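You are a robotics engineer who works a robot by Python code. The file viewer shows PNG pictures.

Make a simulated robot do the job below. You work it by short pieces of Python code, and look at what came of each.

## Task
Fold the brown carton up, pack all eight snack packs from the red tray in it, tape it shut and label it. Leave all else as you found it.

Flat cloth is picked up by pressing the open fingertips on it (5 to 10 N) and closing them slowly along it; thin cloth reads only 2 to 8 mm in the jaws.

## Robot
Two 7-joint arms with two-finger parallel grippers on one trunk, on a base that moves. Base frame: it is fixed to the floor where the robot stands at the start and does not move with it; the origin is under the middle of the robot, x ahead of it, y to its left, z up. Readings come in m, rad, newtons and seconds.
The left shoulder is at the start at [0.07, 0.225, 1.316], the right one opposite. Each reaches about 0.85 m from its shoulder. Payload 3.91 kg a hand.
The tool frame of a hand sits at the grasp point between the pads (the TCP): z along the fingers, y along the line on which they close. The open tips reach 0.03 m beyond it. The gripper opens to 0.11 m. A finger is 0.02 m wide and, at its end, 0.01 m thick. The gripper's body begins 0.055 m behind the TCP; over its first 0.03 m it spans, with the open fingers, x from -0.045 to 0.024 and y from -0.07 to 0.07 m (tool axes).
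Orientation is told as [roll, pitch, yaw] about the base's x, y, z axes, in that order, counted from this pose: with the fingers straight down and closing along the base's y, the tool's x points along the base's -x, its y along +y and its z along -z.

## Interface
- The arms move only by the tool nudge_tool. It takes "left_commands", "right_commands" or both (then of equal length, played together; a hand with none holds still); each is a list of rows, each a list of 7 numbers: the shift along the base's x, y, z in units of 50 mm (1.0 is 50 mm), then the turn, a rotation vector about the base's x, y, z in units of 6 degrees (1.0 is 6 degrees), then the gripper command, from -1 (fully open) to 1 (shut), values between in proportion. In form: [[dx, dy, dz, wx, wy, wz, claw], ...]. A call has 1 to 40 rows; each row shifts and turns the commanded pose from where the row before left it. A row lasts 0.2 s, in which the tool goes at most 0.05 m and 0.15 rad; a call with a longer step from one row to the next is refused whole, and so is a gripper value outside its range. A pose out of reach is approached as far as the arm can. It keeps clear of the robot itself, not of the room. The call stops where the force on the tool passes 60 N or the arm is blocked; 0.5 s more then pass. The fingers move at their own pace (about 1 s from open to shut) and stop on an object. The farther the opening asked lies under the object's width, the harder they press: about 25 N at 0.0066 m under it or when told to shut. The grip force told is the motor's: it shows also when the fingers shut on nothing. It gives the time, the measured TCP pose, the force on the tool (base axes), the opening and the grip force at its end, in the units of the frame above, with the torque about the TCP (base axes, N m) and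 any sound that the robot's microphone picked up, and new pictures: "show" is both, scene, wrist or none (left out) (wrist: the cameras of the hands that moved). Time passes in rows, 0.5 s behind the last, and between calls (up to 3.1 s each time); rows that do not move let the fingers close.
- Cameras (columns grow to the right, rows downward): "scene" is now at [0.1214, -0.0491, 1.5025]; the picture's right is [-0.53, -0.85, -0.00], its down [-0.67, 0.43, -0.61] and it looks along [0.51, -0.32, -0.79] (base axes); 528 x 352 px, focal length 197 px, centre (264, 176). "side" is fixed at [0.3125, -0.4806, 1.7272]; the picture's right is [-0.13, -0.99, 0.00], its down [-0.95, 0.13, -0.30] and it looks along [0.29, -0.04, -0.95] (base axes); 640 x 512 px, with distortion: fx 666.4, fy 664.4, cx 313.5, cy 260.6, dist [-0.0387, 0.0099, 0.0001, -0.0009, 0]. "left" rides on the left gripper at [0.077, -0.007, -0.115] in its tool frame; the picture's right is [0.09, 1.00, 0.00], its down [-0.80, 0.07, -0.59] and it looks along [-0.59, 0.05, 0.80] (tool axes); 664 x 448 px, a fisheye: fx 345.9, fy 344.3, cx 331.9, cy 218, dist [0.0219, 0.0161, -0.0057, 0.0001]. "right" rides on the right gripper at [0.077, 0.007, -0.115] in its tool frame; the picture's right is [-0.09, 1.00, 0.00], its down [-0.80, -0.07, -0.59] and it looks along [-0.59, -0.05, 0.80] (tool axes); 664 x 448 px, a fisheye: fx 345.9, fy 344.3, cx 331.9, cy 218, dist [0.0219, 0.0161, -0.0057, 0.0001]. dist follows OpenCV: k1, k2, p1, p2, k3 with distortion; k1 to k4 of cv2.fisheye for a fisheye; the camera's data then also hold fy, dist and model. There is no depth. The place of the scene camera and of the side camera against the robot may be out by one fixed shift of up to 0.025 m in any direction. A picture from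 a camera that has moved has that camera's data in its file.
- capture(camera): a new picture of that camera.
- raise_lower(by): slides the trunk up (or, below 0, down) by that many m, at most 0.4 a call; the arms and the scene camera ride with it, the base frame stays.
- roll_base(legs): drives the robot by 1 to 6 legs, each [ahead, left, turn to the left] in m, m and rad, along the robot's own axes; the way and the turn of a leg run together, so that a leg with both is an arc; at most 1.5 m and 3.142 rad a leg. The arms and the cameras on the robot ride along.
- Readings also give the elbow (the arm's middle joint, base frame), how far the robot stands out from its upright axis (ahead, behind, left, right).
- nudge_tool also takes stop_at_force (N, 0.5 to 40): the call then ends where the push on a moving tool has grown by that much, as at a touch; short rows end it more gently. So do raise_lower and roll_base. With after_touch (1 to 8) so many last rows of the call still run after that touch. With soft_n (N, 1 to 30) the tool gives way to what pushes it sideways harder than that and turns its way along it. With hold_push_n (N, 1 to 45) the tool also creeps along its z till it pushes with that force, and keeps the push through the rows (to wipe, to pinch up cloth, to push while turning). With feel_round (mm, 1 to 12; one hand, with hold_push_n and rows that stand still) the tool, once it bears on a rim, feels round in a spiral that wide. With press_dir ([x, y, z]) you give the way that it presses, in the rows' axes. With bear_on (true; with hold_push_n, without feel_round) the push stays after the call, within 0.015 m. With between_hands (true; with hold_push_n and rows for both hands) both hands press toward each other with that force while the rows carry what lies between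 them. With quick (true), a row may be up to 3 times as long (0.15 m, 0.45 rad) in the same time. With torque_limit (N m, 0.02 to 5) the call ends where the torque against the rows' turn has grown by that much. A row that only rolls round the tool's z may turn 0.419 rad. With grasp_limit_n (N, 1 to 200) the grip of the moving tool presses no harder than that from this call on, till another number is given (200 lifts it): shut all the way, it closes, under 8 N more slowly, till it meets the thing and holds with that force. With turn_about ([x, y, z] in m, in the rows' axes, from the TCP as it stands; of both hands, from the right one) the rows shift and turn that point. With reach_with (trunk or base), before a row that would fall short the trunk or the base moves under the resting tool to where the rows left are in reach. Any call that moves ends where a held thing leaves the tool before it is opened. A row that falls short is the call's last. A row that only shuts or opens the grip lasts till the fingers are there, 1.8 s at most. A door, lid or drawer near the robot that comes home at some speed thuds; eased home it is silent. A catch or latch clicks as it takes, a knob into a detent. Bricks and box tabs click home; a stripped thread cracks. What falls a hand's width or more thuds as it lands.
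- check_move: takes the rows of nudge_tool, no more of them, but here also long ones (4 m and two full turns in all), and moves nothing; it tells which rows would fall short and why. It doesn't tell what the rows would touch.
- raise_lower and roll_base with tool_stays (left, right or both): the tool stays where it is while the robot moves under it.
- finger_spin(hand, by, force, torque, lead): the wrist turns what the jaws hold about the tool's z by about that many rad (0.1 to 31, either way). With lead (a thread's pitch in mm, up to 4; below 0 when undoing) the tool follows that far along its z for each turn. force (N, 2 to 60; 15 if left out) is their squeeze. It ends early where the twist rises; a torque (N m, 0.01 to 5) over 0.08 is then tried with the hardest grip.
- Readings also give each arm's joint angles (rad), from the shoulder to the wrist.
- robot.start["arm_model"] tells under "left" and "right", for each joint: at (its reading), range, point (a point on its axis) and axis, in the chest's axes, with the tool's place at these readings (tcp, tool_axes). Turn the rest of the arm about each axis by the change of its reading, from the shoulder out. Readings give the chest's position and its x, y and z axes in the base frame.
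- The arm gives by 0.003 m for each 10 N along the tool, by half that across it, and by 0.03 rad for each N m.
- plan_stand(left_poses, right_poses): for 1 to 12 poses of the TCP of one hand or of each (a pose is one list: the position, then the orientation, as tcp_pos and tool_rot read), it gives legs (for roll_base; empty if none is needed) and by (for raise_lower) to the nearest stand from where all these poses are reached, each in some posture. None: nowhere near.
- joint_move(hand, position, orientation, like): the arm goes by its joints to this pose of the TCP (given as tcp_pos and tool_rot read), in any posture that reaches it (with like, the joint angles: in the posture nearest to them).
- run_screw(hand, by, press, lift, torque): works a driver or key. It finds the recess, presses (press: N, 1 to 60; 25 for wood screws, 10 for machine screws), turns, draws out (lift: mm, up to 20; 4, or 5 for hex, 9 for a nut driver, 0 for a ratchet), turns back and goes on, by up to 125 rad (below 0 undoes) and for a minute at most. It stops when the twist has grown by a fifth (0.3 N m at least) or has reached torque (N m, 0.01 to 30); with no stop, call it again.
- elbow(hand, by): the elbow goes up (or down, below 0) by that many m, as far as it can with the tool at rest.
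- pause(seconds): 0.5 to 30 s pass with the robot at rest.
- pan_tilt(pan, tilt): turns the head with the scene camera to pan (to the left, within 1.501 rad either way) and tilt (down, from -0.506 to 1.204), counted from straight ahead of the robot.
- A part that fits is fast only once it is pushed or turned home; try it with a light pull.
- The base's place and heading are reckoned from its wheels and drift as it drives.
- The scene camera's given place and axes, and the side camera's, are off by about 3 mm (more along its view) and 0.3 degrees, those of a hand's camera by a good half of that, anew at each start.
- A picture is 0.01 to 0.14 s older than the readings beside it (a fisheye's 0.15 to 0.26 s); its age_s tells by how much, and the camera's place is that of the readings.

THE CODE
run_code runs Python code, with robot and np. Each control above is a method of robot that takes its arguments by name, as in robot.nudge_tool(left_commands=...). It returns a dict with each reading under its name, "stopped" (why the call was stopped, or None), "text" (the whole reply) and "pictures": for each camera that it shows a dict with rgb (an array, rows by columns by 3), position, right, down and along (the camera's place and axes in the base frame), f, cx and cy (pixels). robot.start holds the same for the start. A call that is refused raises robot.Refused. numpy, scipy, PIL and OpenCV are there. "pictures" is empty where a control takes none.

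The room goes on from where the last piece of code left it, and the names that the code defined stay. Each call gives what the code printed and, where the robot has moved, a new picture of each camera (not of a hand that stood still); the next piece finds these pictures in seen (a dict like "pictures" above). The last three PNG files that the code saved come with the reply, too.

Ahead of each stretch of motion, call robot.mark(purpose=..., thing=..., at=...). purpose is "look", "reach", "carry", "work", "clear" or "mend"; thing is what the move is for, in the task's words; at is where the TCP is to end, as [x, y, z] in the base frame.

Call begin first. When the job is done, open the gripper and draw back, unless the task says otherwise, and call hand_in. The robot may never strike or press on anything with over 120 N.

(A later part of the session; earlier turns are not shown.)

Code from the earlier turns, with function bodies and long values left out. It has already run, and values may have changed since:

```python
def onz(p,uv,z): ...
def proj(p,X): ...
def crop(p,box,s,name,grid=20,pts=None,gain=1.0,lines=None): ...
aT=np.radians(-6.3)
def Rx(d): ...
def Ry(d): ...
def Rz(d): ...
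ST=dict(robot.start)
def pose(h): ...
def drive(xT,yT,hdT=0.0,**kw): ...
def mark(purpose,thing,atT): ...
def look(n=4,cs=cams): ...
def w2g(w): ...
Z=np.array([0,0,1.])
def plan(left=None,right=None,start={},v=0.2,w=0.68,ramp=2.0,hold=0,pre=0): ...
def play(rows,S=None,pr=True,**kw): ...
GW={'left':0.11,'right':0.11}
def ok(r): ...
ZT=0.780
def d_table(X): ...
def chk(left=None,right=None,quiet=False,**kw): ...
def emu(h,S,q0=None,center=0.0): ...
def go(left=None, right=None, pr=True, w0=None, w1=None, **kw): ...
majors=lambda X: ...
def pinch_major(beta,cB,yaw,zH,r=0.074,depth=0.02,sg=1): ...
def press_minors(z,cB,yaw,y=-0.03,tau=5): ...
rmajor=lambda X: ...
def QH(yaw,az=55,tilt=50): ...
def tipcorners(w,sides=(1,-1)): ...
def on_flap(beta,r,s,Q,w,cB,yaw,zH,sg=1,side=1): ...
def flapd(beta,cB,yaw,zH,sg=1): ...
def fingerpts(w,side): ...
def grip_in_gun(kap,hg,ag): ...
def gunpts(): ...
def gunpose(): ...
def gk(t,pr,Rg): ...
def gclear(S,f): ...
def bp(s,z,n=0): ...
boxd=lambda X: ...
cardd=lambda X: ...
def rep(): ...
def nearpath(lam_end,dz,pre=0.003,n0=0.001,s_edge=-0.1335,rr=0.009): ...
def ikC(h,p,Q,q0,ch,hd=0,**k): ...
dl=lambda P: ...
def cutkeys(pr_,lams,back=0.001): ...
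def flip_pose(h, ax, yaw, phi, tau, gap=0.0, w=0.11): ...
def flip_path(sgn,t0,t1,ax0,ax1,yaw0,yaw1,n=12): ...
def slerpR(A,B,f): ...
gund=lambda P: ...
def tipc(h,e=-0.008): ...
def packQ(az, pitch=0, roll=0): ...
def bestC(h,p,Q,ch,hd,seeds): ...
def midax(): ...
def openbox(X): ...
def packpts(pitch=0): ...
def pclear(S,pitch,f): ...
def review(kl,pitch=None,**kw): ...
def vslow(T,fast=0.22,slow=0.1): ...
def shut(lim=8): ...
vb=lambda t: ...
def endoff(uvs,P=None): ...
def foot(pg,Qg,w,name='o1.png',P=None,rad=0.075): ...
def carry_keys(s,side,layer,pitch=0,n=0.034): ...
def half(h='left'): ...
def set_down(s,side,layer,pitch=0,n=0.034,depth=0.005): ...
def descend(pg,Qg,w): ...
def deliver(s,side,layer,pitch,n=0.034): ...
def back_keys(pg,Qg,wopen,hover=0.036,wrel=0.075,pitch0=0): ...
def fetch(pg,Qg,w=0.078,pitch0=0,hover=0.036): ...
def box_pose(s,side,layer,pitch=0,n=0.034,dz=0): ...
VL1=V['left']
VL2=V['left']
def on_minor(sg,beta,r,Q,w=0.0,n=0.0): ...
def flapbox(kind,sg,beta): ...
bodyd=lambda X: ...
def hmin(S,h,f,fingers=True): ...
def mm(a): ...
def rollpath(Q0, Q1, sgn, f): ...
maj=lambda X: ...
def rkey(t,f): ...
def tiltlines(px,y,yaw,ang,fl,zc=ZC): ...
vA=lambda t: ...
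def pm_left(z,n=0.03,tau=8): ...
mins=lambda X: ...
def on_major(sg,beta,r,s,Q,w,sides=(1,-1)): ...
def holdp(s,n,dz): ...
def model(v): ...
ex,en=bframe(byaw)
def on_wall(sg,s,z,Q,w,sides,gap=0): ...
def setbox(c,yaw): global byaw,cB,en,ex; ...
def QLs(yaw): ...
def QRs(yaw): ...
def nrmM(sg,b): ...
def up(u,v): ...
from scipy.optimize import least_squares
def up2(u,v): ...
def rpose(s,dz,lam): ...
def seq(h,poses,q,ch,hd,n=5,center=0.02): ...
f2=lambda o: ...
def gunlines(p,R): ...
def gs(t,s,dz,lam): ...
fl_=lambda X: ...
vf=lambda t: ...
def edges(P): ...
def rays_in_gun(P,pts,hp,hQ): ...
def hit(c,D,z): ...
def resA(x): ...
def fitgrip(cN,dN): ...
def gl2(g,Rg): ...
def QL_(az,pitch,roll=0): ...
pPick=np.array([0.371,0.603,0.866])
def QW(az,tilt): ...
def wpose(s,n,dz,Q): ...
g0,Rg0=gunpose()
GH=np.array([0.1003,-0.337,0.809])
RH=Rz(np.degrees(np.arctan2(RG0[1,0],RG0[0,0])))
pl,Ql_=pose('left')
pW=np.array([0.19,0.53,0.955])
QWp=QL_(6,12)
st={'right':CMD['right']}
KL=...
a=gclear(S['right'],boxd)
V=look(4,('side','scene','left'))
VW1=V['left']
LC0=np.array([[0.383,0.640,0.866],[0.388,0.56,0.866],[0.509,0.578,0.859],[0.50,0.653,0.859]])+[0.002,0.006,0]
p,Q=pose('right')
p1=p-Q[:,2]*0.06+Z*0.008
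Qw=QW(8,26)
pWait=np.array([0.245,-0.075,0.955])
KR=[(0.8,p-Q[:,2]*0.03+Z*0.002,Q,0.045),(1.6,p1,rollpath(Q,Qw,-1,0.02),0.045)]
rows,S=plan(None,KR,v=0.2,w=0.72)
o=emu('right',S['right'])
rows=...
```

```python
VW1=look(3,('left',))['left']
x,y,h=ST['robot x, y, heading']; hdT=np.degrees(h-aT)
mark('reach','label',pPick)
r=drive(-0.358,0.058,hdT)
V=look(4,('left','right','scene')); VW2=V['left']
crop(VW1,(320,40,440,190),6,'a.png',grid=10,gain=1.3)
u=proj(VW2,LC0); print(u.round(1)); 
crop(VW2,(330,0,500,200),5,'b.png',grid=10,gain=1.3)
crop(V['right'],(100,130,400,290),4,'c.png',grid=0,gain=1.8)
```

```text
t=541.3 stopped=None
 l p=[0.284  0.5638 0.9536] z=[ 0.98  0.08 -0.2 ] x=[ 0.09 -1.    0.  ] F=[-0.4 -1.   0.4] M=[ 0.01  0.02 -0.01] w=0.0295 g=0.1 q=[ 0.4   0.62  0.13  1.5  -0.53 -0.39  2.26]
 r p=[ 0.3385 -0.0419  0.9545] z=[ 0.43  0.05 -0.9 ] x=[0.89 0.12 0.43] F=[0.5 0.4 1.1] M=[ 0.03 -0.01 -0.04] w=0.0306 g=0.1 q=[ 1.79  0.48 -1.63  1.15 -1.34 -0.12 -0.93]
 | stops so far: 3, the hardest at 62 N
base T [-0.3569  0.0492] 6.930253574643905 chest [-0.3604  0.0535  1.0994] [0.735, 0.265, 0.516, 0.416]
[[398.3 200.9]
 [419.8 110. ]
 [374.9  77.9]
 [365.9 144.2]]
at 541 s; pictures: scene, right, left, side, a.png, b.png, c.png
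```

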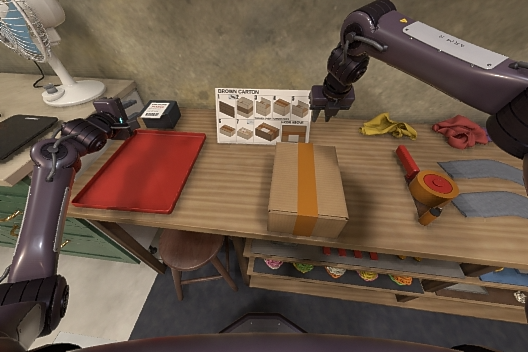

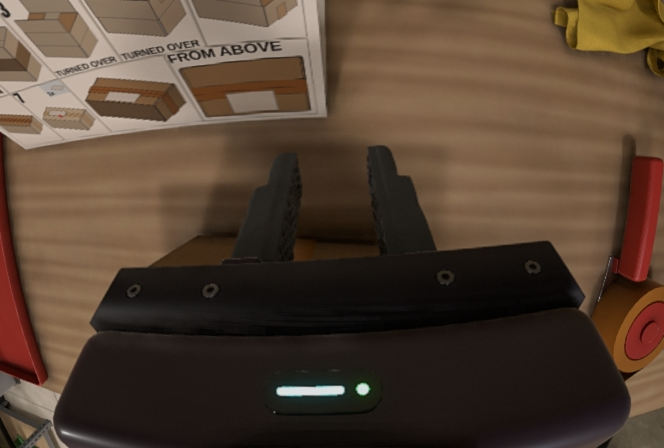

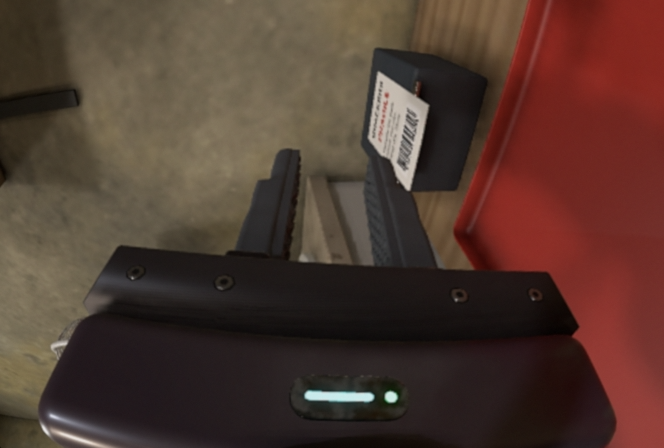

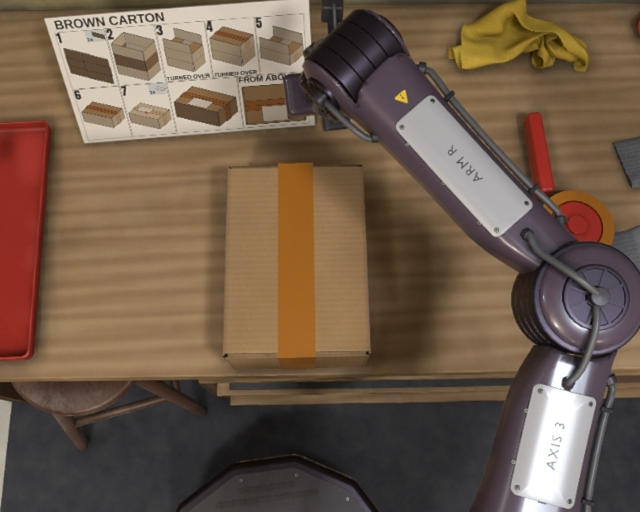

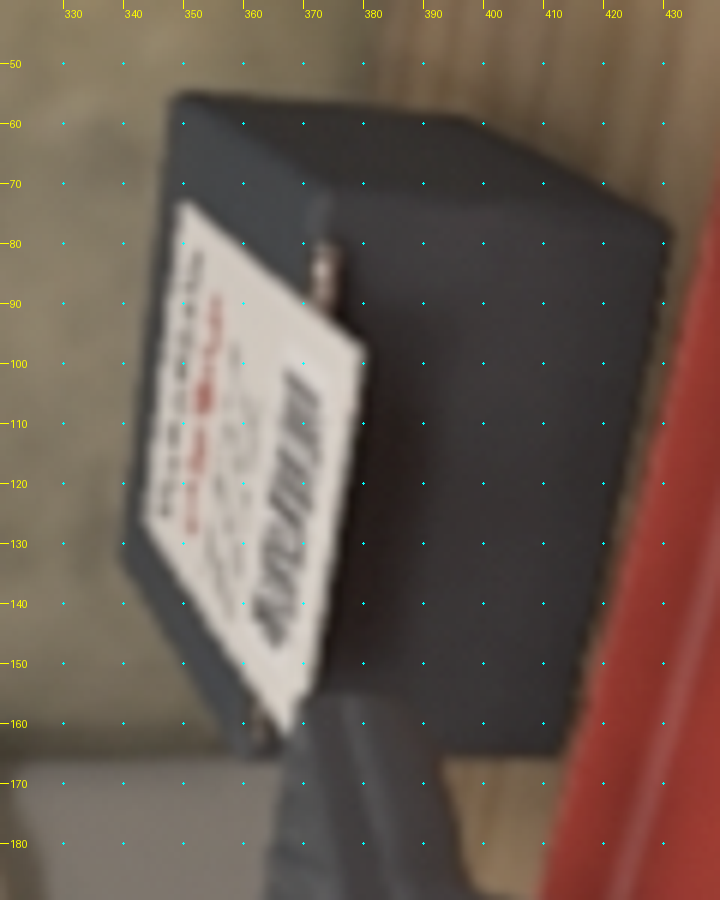

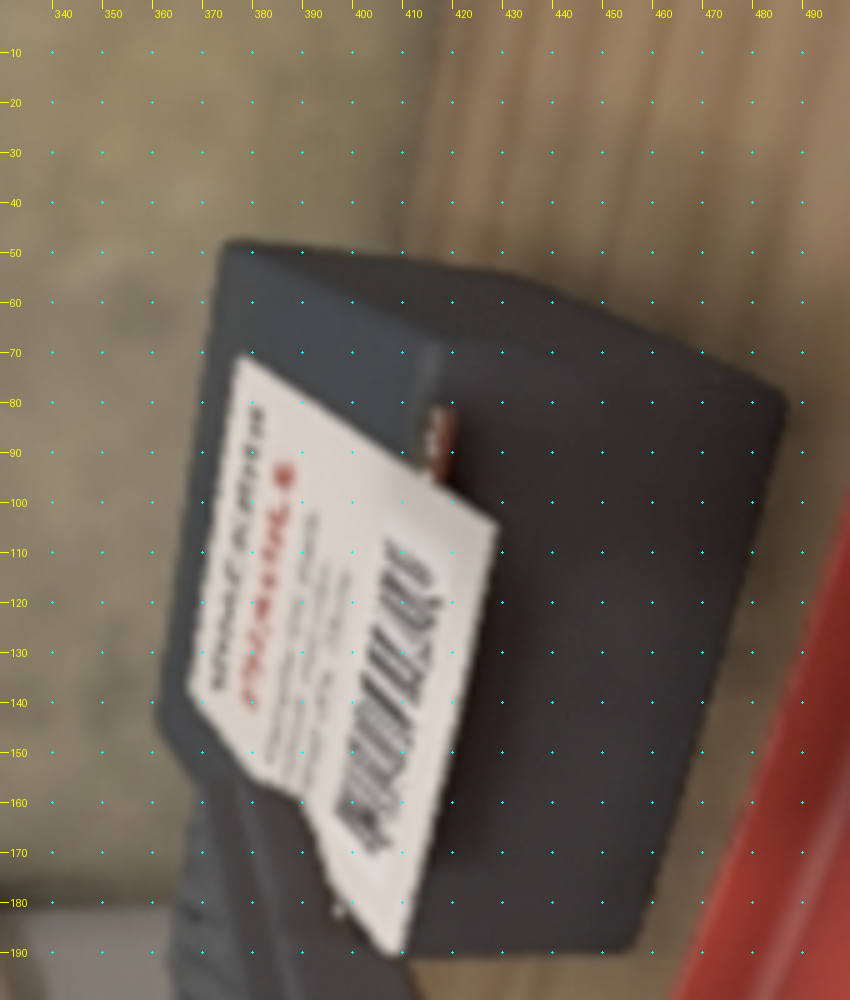

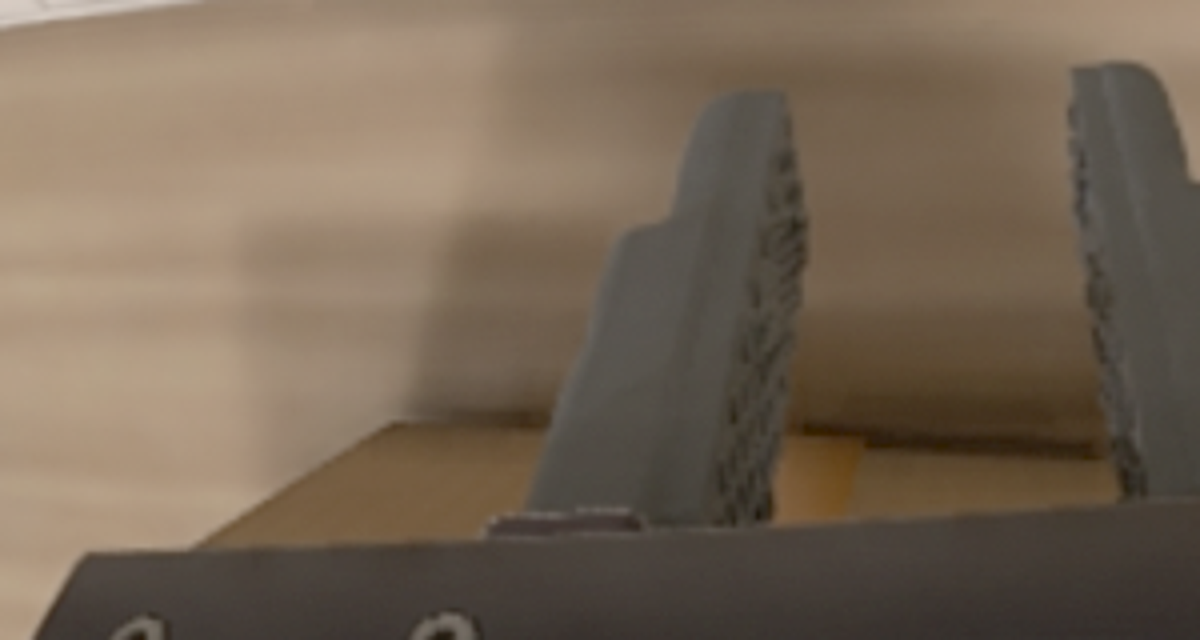

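```python
print(proj(V['right'],np.array([bp(0.1335,z,-0.024) for z in (0.78,0.80,0.82,0.84,0.86,0.88)])).round(1))
obs={'NR':[(VW1,(380.3,97)),(VW2,(429.7,104.5))],'FR':[(VW1,(350,72.5)),(VW2,(377.5,70))],'FL':[(VW1,(342.8,126)),(VW2,(366.8,138))],'NL':[(VW1,(368,164)),(VW2,(409.3,193))]}
old=VL1 if 'rgb' in VL1 else VL1['left']; old2=VL2 if 'rgb' in VL2 else VL2['left']
crop(old,(455,75,664,300),4,'a.png',grid=10); crop(old2,(490,70,664,345),3.5,'b.png',grid=10)
def labc(x):
    c=x[:3]; Rm=Rz(x[3])@Ry(x[4])@Rx(x[5]); L_,W_=x[6],x[7]
    return {k:c+Rm@np.array(v) for k,v in {'NR':(0,-W_/2,0),'NL':(0,W_/2,0),'FR':(L_,-W_/2,0),'FL':(L_,W_/2,0)}.items()}
def resL(x):
    C=labc(x); return np.concatenate([np.ravel(proj(P_,C[k][None]))-uv for k,v in obs.items() for P_,uv in v]+[[x[5]*0.5]])
Lf=least_squares(resL,[0.387,0.6,0.862,6,2,0,0.115,0.076]); print(Lf.x.round(4),np.abs(Lf.fun).max())
print('printer front bottom R',onz(VW2,(487.5,78),ZT).round(3),onz(VW1,(432,77.5),ZT).round(3),'L',onz(VW2,(456.5,190),ZT).round(3),onz(VW1,(413,165.5),ZT).round(3),'back R',onz(VW2,(433,54.5),ZT).round(3))
```

```text
[[317.3 238.4]
 [315.6 244. ]
 [313.6 250.3]
 [311.4 257.5]
 [308.9 265.8]
 [305.9 275.5]]
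[ 0.3851  0.5973  0.8601  6.2457 -0.2401  1.0186  0.1156  0.0745] 0.8783784547028404
printer front bottom R [0.437 0.548 0.78 ] [0.439 0.549 0.78 ] L [0.424 0.666 0.78 ] [0.428 0.666 0.78 ] back R [0.546 0.559 0.78 ]
at 541 s; pictures: a.png, b.png
```

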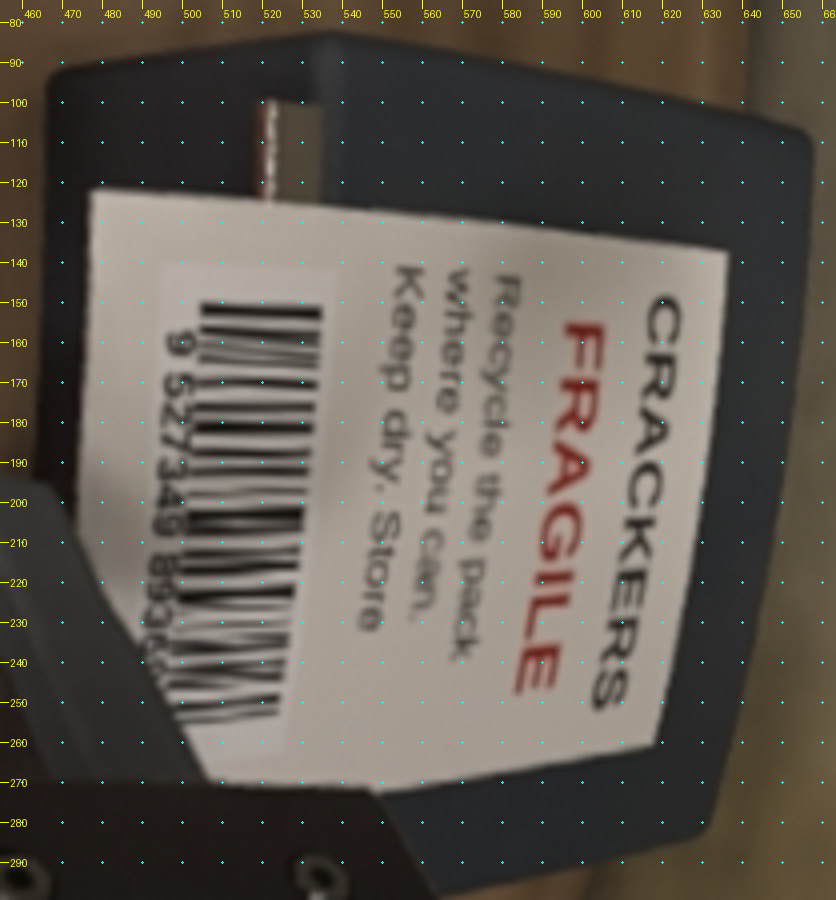

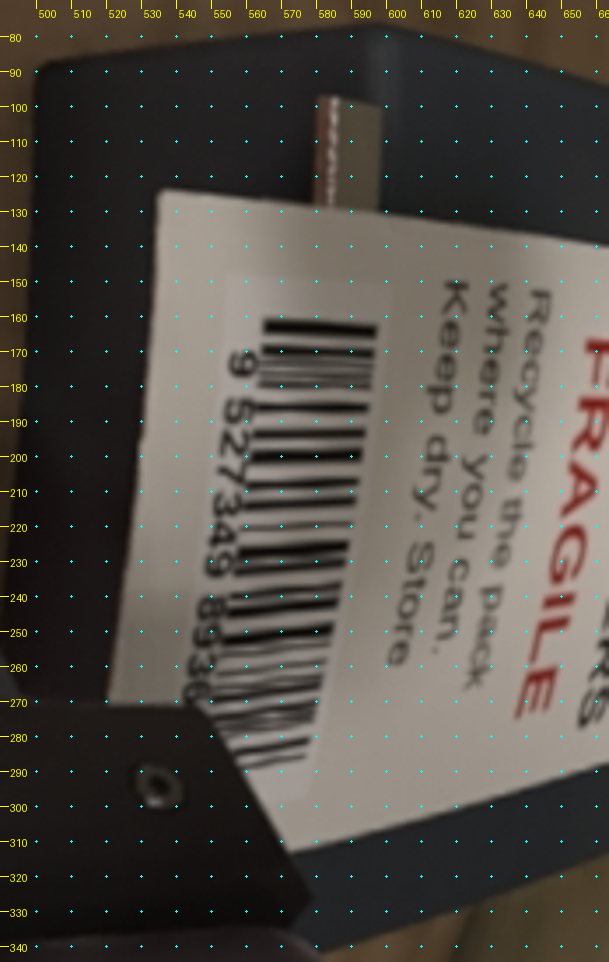

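```python
print('edge',onz(old,(477,122),0.86).round(4),'bar',onz(old,(519,124),0.859).round(4),'front',onz(old,(535,125),0.859).round(4))
LE=Lf.x[:3].copy(); laz=6.2; QPick=QL_(laz,3); dP=QPick[:,2]
pPick=LE+dP*(0.015-0.03)+Z*0.001
pl,Ql_=pose('left'); pPre=pPick-dP*0.032+Z*0.001
KL=[(1,np.array([0.308,0.584,0.895]),slerpR(Ql_,QPick,0.65),0.026),(2,pPre,QPick,0.024)]
rows,S=plan(KL+[(2.6,pPick,QPick,0.024)],None,v=0.12)
print('table',mm(hmin(S,'left',d_table)))
o=emu('left',S['left']); print(f2(o),o[-1][0].round(2),o[-1][3][3:6].round(3))
good=ok(chk(KL+[(2.6,pPick,QPick,0.024)],None,v=0.12))
```

```text
edge [0.3859 0.6405 0.86  ] bar [0.4086 0.6433 0.859 ] front [0.418  0.6444 0.859 ]
table [116 104  80  57  36  19  15  15]
0.000/0.77 0.000/0.83 0.000/0.89 0.000/0.94 0.000/0.91 0.000/0.89 0.000/0.81 [ 0.68  0.48 -0.05  0.84 -0.29  0.07  1.95] [[-0.151  0.446  0.901]
 [ 0.108  0.565  0.881]
 [ 0.182  0.575  0.872]]
7 rows: every row is in reach
at 541 s; pictures: scene, side
```

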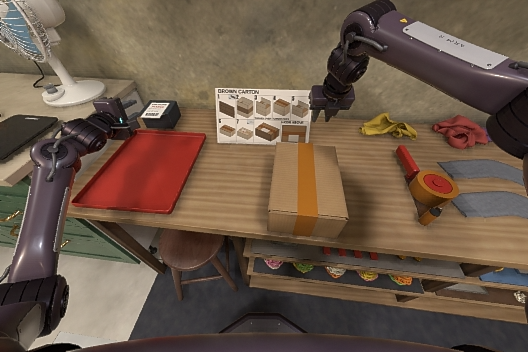

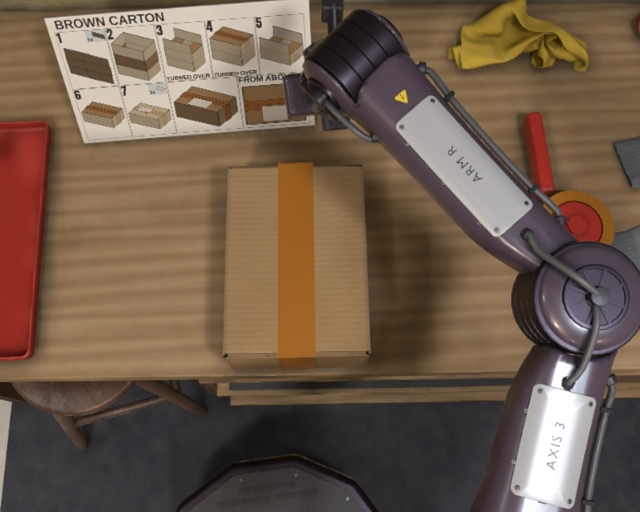

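```python
if good:
    mark('reach','label',pPick)
    r=go(KL,None,v=0.11,ramp=2)
V=look(4,('left','scene')); VW3=V['left']
C=labc(Lf.x); Ls=[[C['NR'],C['FR'],C['FL'],C['NL'],C['NR']]]
crop(VW3,(250,10,450,230),4.5,'a.png',grid=10,gain=1.4,pts=proj(VW3,np.array(Ls[0][:4])))
print(proj(VW3,np.array(Ls[0][:4])).round(1))
crop(V['scene'],(100,85,200,165),8,'b.png',grid=0,gain=1.3)
```

```text
t=544.9 stopped=None
 l p=[0.3385 0.592  0.8622] z=[ 0.99  0.1  -0.05] x=[ 0.1  -0.99  0.  ] F=[-0.4  0.7  0.9] M=[-0.01 -0.01 -0.01] w=0.0246 g=0.0 q=[ 0.53  0.5   0.03  1.02 -0.3   0.02  1.98]
 r p=[ 0.3413 -0.0404  0.9532] z=[ 0.43  0.05 -0.9 ] x=[0.89 0.12 0.43] F=[-0.6  0.3 -0.3] M=[0.   0.   0.02] w=0.0306 g=0.0 q=[ 1.79  0.48 -1.63  1.15 -1.34 -0.12 -0.92]
 | left joints allow a turn about the tool's z of: [6.283, -4.363] stops so far: 3, the hardest at 62 N
   left off by [ 0.  -0.2 -2.4] mm 0.2 deg
[[333.3  86.7]
 [323.5  50. ]
 [315.  136. ]
 [319.1 214.6]]
at 545 s; pictures: scene, left, side, a.png, b.png
```

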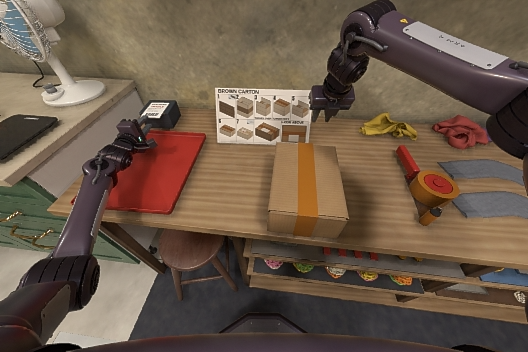

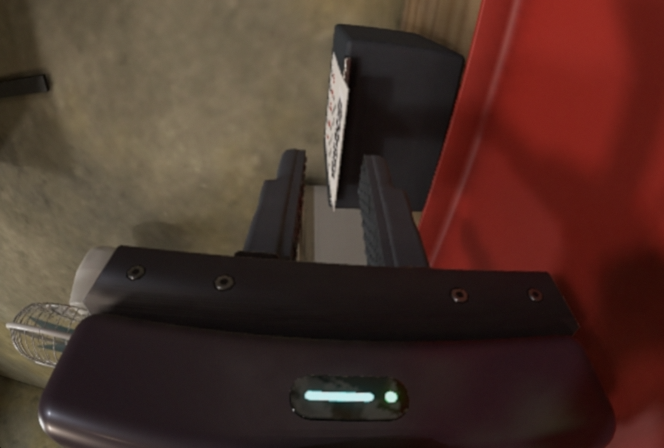

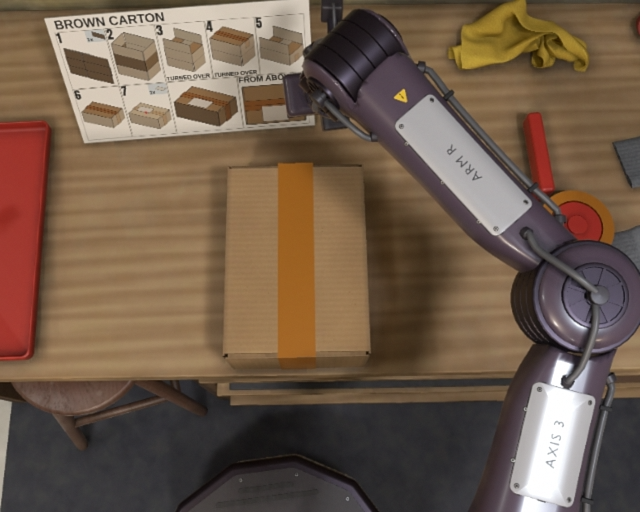

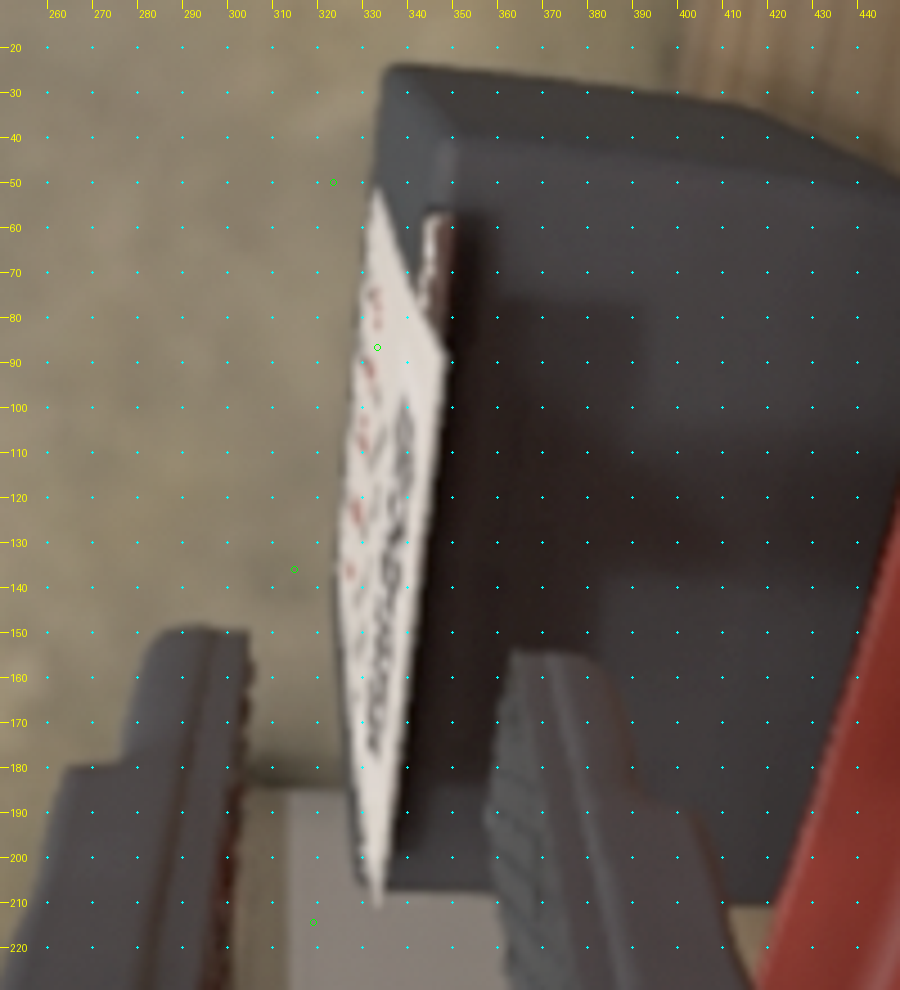

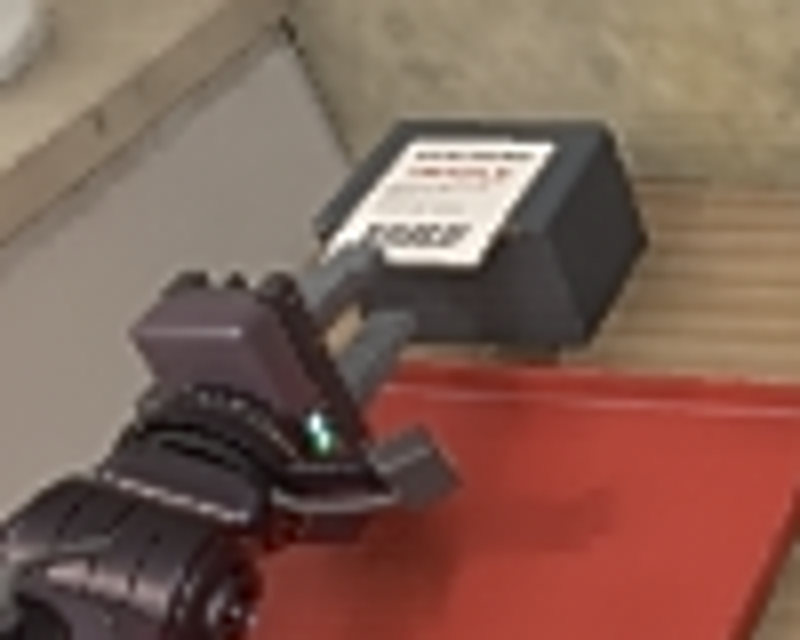

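```python
for k,uv in {'NR':(348.7,88),'FR':(333,50.5),'FL':(324.3,138),'NL':(333.5,212)}.items(): obs[k].append((VW3,uv))
Lf=least_squares(resL,Lf.x); print(Lf.x.round(4),Lf.fun.round(1))
print('printer front bottom R',onz(VW3,(464,54),ZT).round(3))
z_=Lf.x[2]
print('old view: edge',onz(old,(477,122),z_).round(4),'bar',onz(old,(519,124),z_-0.001).round(4),'front',onz(old,(535,125),z_).round(4),'FL',onz(old,(636.5,137),z_).round(4),'FR',onz(old,(618,261),z_).round(4))
p,Q=pose('left'); print(p,Q.T@(np.array(VW3['position'])-p))
tp=np.array([p+Q@[0.01,s_*0.0123,0.03] for s_ in (-1,1)]); print(proj(VW3,tp).round(1))
```

```text
[ 0.4038  0.6079  0.8501  5.9125 -0.6379  0.6219  0.1219  0.0812] [ 1.5  0.6 -0.9 -1.  -0.1  0.1  0.6  0.  -0.1 -0.4 -0.5  0.8  1.   1.7  0.2 -0.4 -0.5 -1.4  2.3  2.2 -1.1 -1.1 -0.6 -0.1  0.3]
printer front bottom R [0.431 0.545 0.78 ]
old view: edge [0.3916 0.6413 0.8501] bar [0.4159 0.6443 0.8491] front [0.4252 0.6454 0.8501] FL [0.5114 0.6544 0.8501] FR [0.5202 0.5745 0.8501]
[0.3385 0.592  0.8622] [ 0.0788 -0.0049 -0.1139]
[[300.9 150.8]
 [354.3 154.8]]
at 545 s; pictures: none, as the robot has not moved
```

```python
V=look(8,('scene',)); PS=V['scene']
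crop(PS,(130,95,180,135),18,'a.png',grid=5,gain=1.3,pts=proj(PS,np.array([p+Q@[sx*0.01,s_*0.0123+s_*k_*0.01,0.03] for s_ in (-1,1) for sx in (-1,1) for k_ in (0,1)])))
def resL2(x):
    C=labc(x[:8]); b=x[8:10]; sh=np.r_[x[10:12],0]
    r1=[np.ravel(proj(P_,C[k][None]))+b-uv for k,v in obs.items() for P_,uv in v]
    r2=[np.ravel(proj(old,(C[k]-sh)[None]))+b-uv for k,uv in {'NL':(477,122),'FL':(636.5,137),'FR':(618,261)}.items()]
    r3=[np.ravel(proj(old2,(C['NL']-sh)[None]))+b-(535,124)]
    return np.concatenate(r1+[0.5*np.concatenate(r2+r3)]+[[x[5],x[4],(b[0]-5)/2,b[1]/2,(sh[0]-0.001)/0.003,(sh[1]-0.003)/0.004]])
L2=least_squares(resL2,np.r_[Lf.x,5,0,0,0]); print(L2.x.round(4),L2.fun.round(1))
C=labc(L2.x[:8]); print({k:v.round(4) for k,v in C.items()}); print(proj(PS,np.array(list(C.values()))).round(1))
```

```text
[ 0.4014  0.6071  0.8492  5.9772 -0.3387  0.4377  0.1203  0.0805 -2.0362 -0.8343  0.0021  0.0055] [ 0.9  0.3 -0.7 -1.1 -0.2  0.2  0.4 -0.2  0.3 -0.4 -0.6  0.8  0.9  1.4  0.6 -0.4 -0.5 -1.1  1.9  1.7 -0.8 -1.3 -0.6  0.4  2.  -0.2  0.5  0.2 -0.1 -0.3 -1.8
  0.   0.4 -0.3 -3.5 -0.4  0.4  0.6]
{'NR': array([0.4056, 0.5671, 0.8489]), 'NL': array([0.3973, 0.6472, 0.8495]), 'FR': array([0.5252, 0.5796, 0.8496]), 'FL': array([0.5169, 0.6597, 0.8502])}
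[[158.4 117.9]
 [138.1 117.5]
 [168.7 102.5]
 [150.2 102.1]]
at 545 s; pictures: a.png
```

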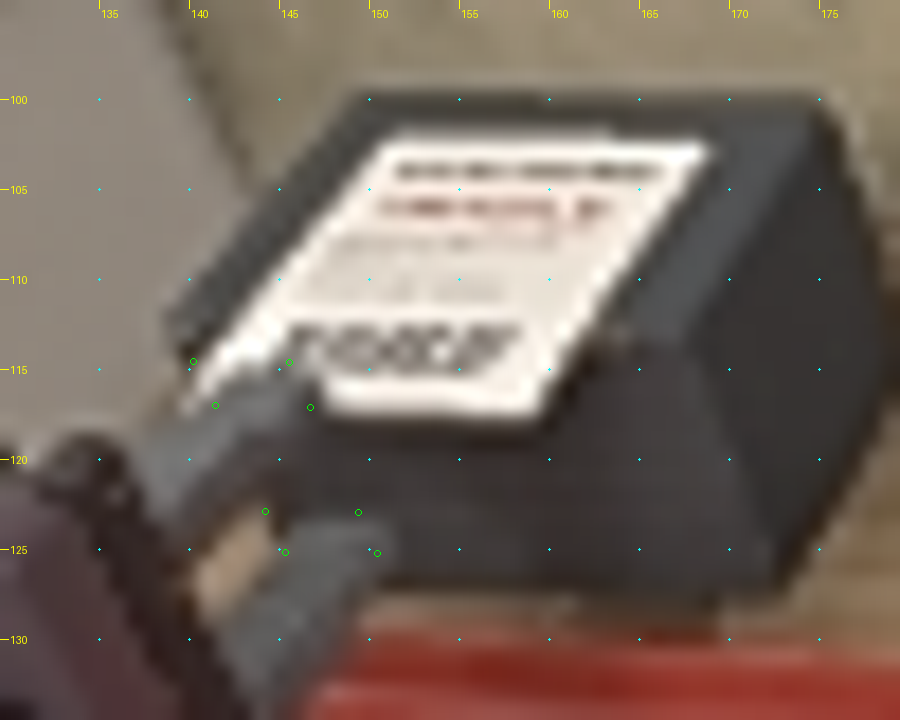

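```python
LE=L2.x[:3].copy(); laz=6.0; QPick=QL_(laz,5.5); dP=QPick[:,2]
pPick=LE+dP*(0.015-0.03); pPick[2]=0.8557
p,Q=pose('left')
KL=[(1,pPick-dP*0.022,QPick,0.02),(2,pPick,QPick,0.018)]
if ok(chk(KL,None,v=0.025)):
    mark('reach','label',pPick)
    r=go(KL,None,v=0.025,ramp=1,stop_at_force=5)
V=look(4,('left','scene')); VW4=V['left']
C=labc(L2.x[:8])
crop(VW4,(250,10,450,270),4,'a.png',grid=10,gain=1.4,pts=proj(VW4,np.array(list(C.values()))))
crop(V['scene'],(130,95,180,140),16,'b.png',grid=0,gain=1.3)
```

```text
12 rows: every row is in reach
t=548.5 stopped=None
 l p=[0.3883 0.6057 0.8571] z=[ 0.99  0.11 -0.1 ] x=[ 0.11 -0.99 -0.  ] F=[0.1 1.2 0. ] M=[ 0.01 -0.02 -0.02] w=0.0180 g=0.0 q=[ 0.83  0.46 -0.08  0.61 -0.33  0.11  1.89]
 r p=[ 0.3411 -0.0413  0.9559] z=[ 0.43  0.05 -0.9 ] x=[0.89 0.12 0.43] F=[ 0.1 -0.2 -0.2] M=[ 0.01  0.02 -0.03] w=0.0306 g=0.0 q=[ 1.79  0.48 -1.63  1.15 -1.34 -0.11 -0.92]
 | left joints allow a turn about the tool's z of: [6.283, -4.189] stops so far: 3, the hardest at 62 N
   left off by [1.7 0.1 1.4] mm 0.1 deg
at 548 s; pictures: scene, left, side, a.png, b.png
```

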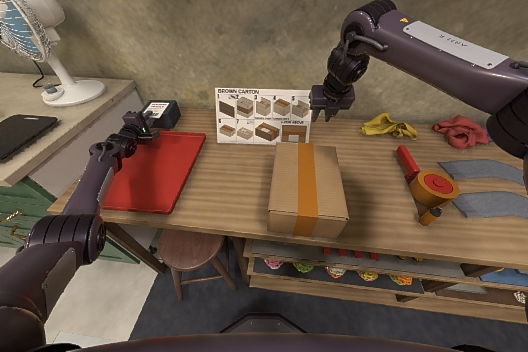

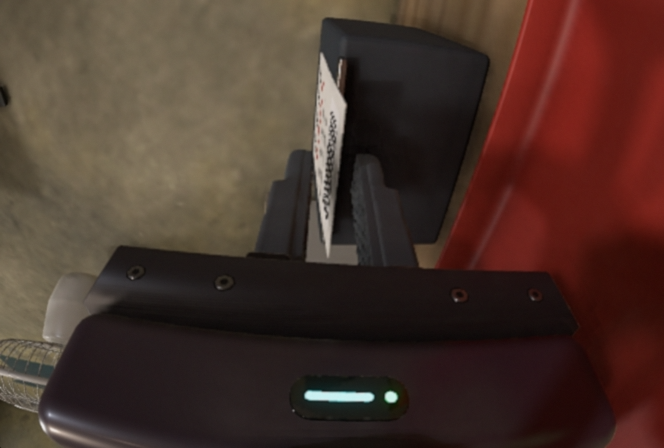

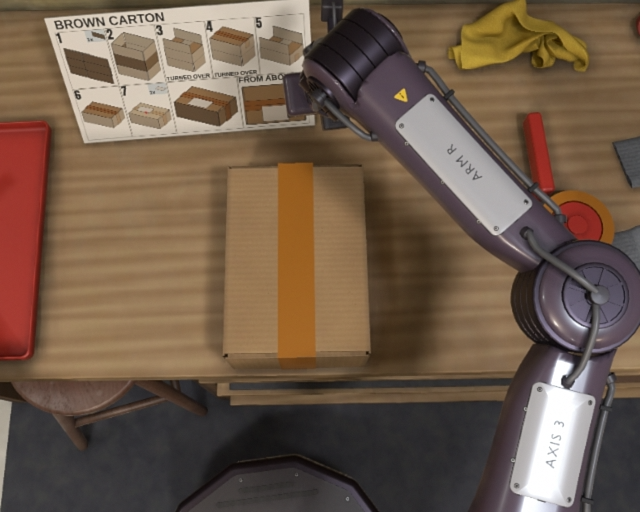

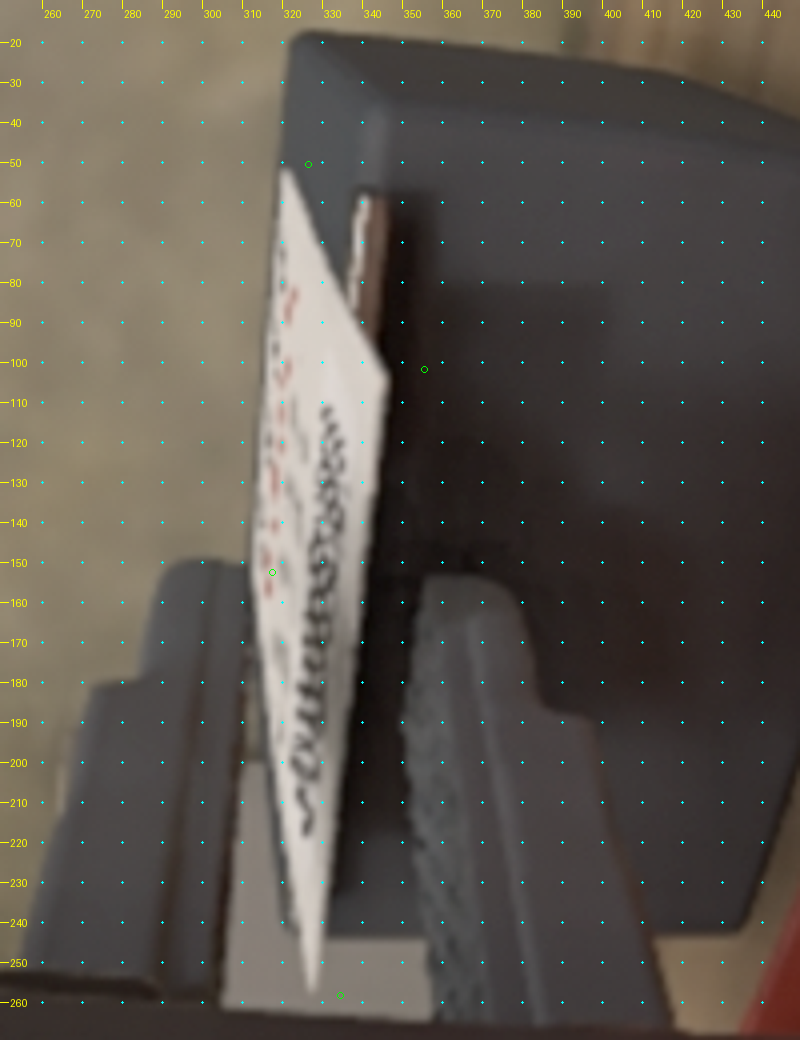

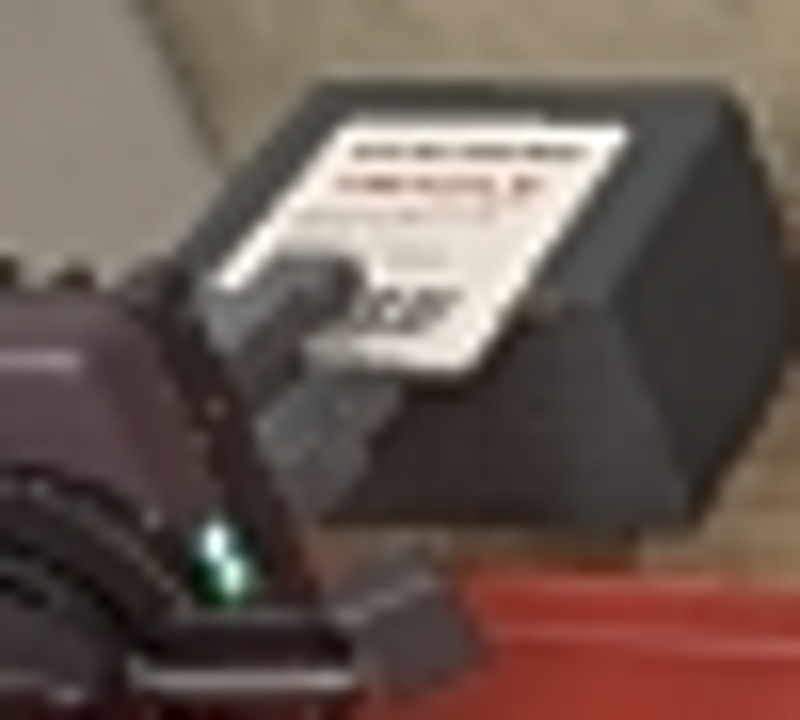

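```python
mark('work','label',pPick-dP*0.03+Z*0.018)
r=play({'left':[[0,0,0,0,0,0,1.0]]*2},None); GW['left']=0.0
VW5=look(3,('left',))['left']; PP5=pose('left')
if not r['stopped'] and np.linalg.norm(ST['left_force'])<8:
    p,Q=pose('left')
    r=go([(1,p-dP*0.010+Z*0.008,Q,None),(2,p-dP*0.028+Z*0.018,Q,None)],None,v=0.025,ramp=1,stop_at_force=8)
V=look(4,('left','scene')); VW6=V['left']
crop(VW5,(250,10,450,270),3,'c.png',grid=10,gain=1.4)
crop(VW6,(250,10,450,270),4,'a.png',grid=10,gain=1.4)
crop(V['scene'],(115,90,185,150),12,'b.png',grid=0,gain=1.3)
```

```text
t=549.4 stopped=None
 l p=[0.3877 0.6056 0.8601] z=[ 0.99  0.11 -0.09] x=[ 0.11 -0.99 -0.  ] F=[1.9 0.1 3.2] M=[ 0.04 -0.19  0.02] w=0.0001 g=24.5 q=[ 0.83  0.46 -0.08  0.62 -0.33  0.11  1.89]
 r p=[ 0.3409 -0.0414  0.9559] z=[ 0.43  0.05 -0.9 ] x=[0.89 0.12 0.43] F=[-0.3  0.9  0.2] M=[-0.02 -0.04  0.01] w=0.0306 g=0.1 q=[ 1.79  0.48 -1.63  1.15 -1.34 -0.12 -0.92]
 | left joints allow a turn about the tool's z of: [6.283, -4.189] stops so far: 3, the hardest at 62 N
t=550.5 stopped=stopped in row 3 (left hand): the force on the tool changed by as much as was asked; the commanded pose now lies on the row's line, as far along as the tool got
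 l p=[0.386  0.6065 0.8623] z=[ 0.99  0.11 -0.09] x=[ 0.11 -0.99  0.  ] F=[ 0.2 -0.3 -0.7] M=[0.03 0.02 0.02] w=0.0001 g=24.6 q=[ 0.81  0.47 -0.07  0.65 -0.33  0.09  1.89]
 r p=[ 0.3405 -0.041   0.9544] z=[ 0.43  0.05 -0.9 ] x=[0.89 0.12 0.43] F=[-0.1 -0.3 -0.4] M=[-0.03  0.02  0.  ] w=0.0306 g=0.0 q=[ 1.79  0.48 -1.63  1.15 -1.34 -0.11 -0.92]
 | left joints allow a turn about the tool's z of: [6.283, -4.189] stops so far: 3, the hardest at 62 N stopped in row 3 (left hand): the force on the tool changed by as much as was asked; the commanded pose now lies on the row's line, as far along as the tool got
at 550 s; pictures: scene, left, side, c.png, a.png, b.png
```

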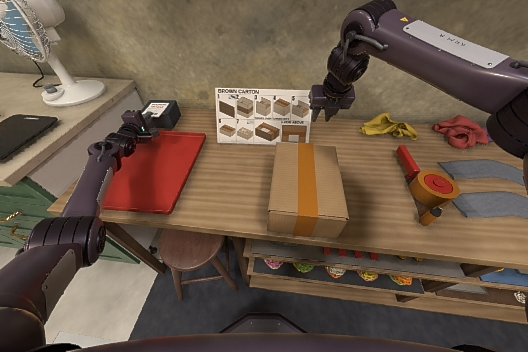

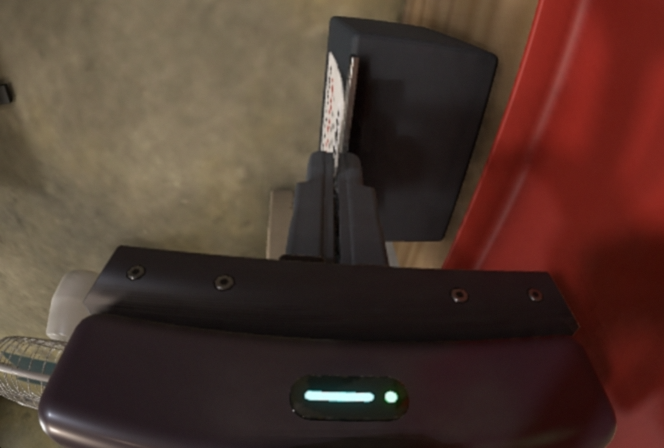

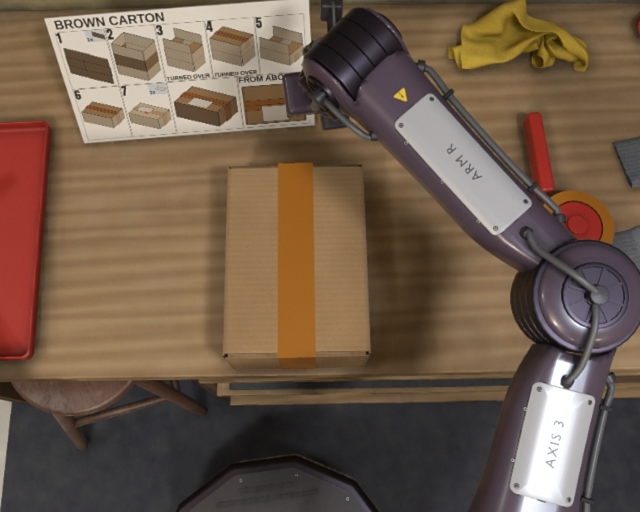

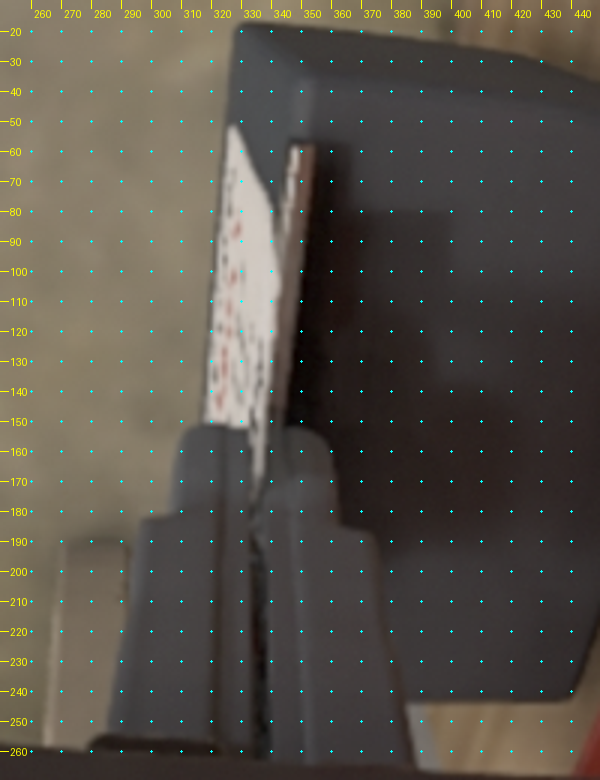

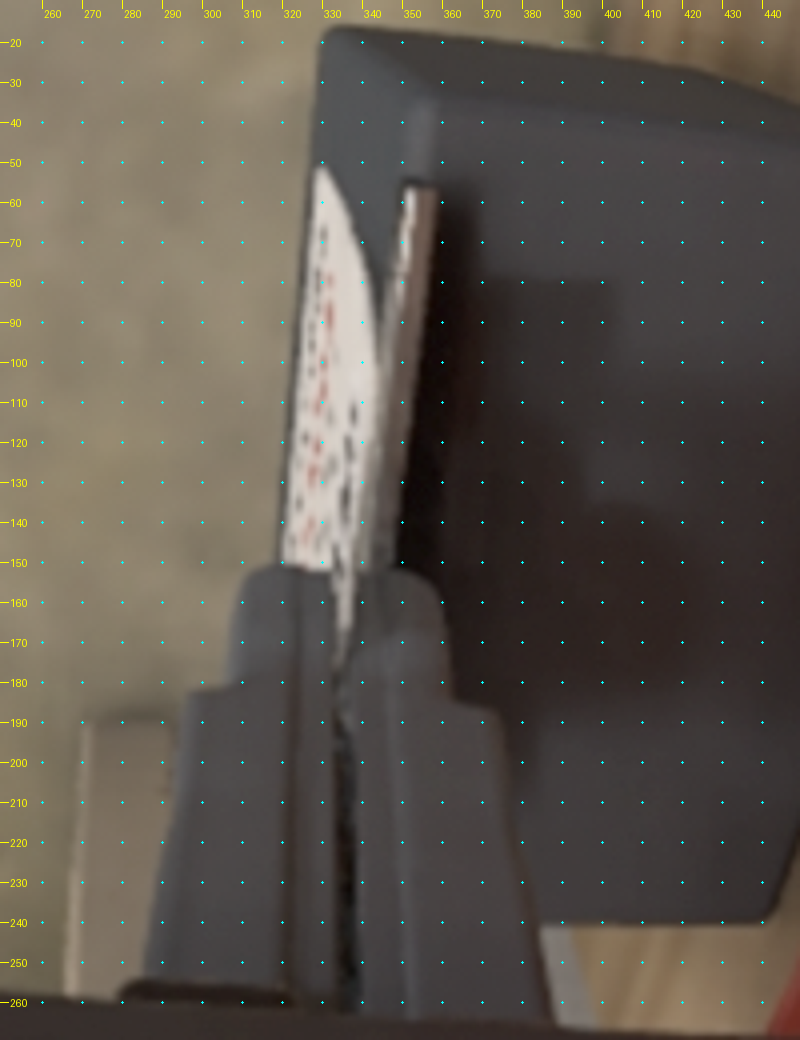

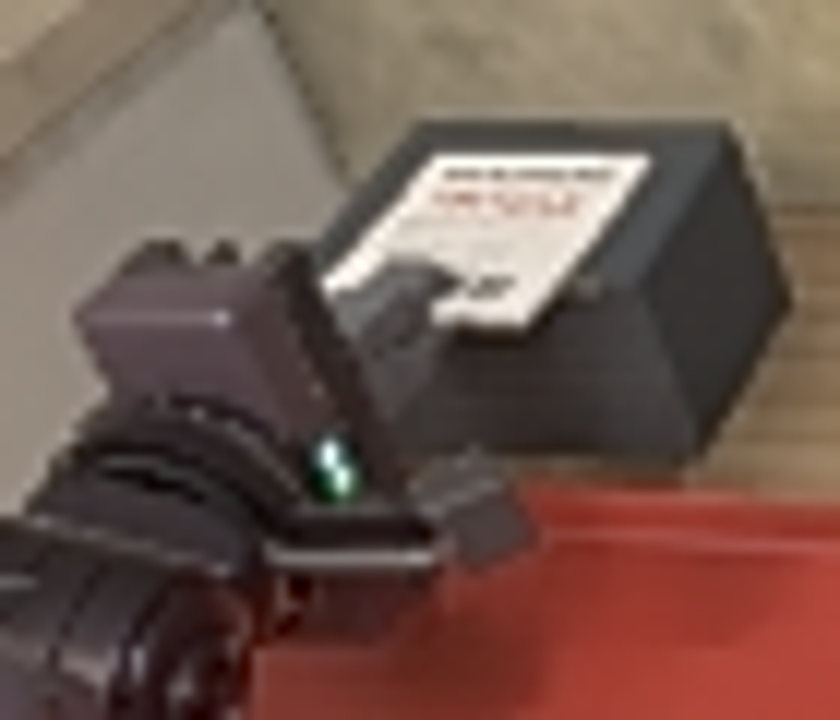

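```python
p,Q=pose('left')
mark('work','label',p+Z*0.03)
r=go([(1,p+Z*0.015,Q,None),(2,p+Z*0.032-dP*0.002,Q,None)],None,v=0.025,ramp=1,stop_at_force=8)
V=look(4,('left','scene')); VW7=V['left']
crop(VW7,(250,10,480,270),4,'a.png',grid=10,gain=1.4)
crop(V['scene'],(115,85,185,145),12,'b.png',grid=0,gain=1.3)
```

```text
t=552.7 stopped=None
 l p=[0.3832 0.6061 0.8946] z=[ 0.99  0.11 -0.09] x=[ 0.11 -0.99  0.  ] F=[0.2 0.5 0.8] M=[-0.01  0.02  0.03] w=0.0001 g=24.2 q=[ 0.79  0.48 -0.04  0.77 -0.36 -0.    1.92]
 r p=[ 0.3406 -0.0411  0.9543] z=[ 0.43  0.05 -0.9 ] x=[0.89 0.12 0.43] F=[ 0.   0.  -0.1] M=[ 0.   -0.02  0.  ] w=0.0306 g=0.1 q=[ 1.79  0.48 -1.63  1.15 -1.34 -0.11 -0.92]
 | left joints allow a turn about the tool's z of: [6.283, -4.189] stops so far: 3, the hardest at 62 N
   left off by [-0.8 -0.2  0.1] mm 0.0 deg
at 553 s; pictures: scene, left, side, a.png, b.png
```

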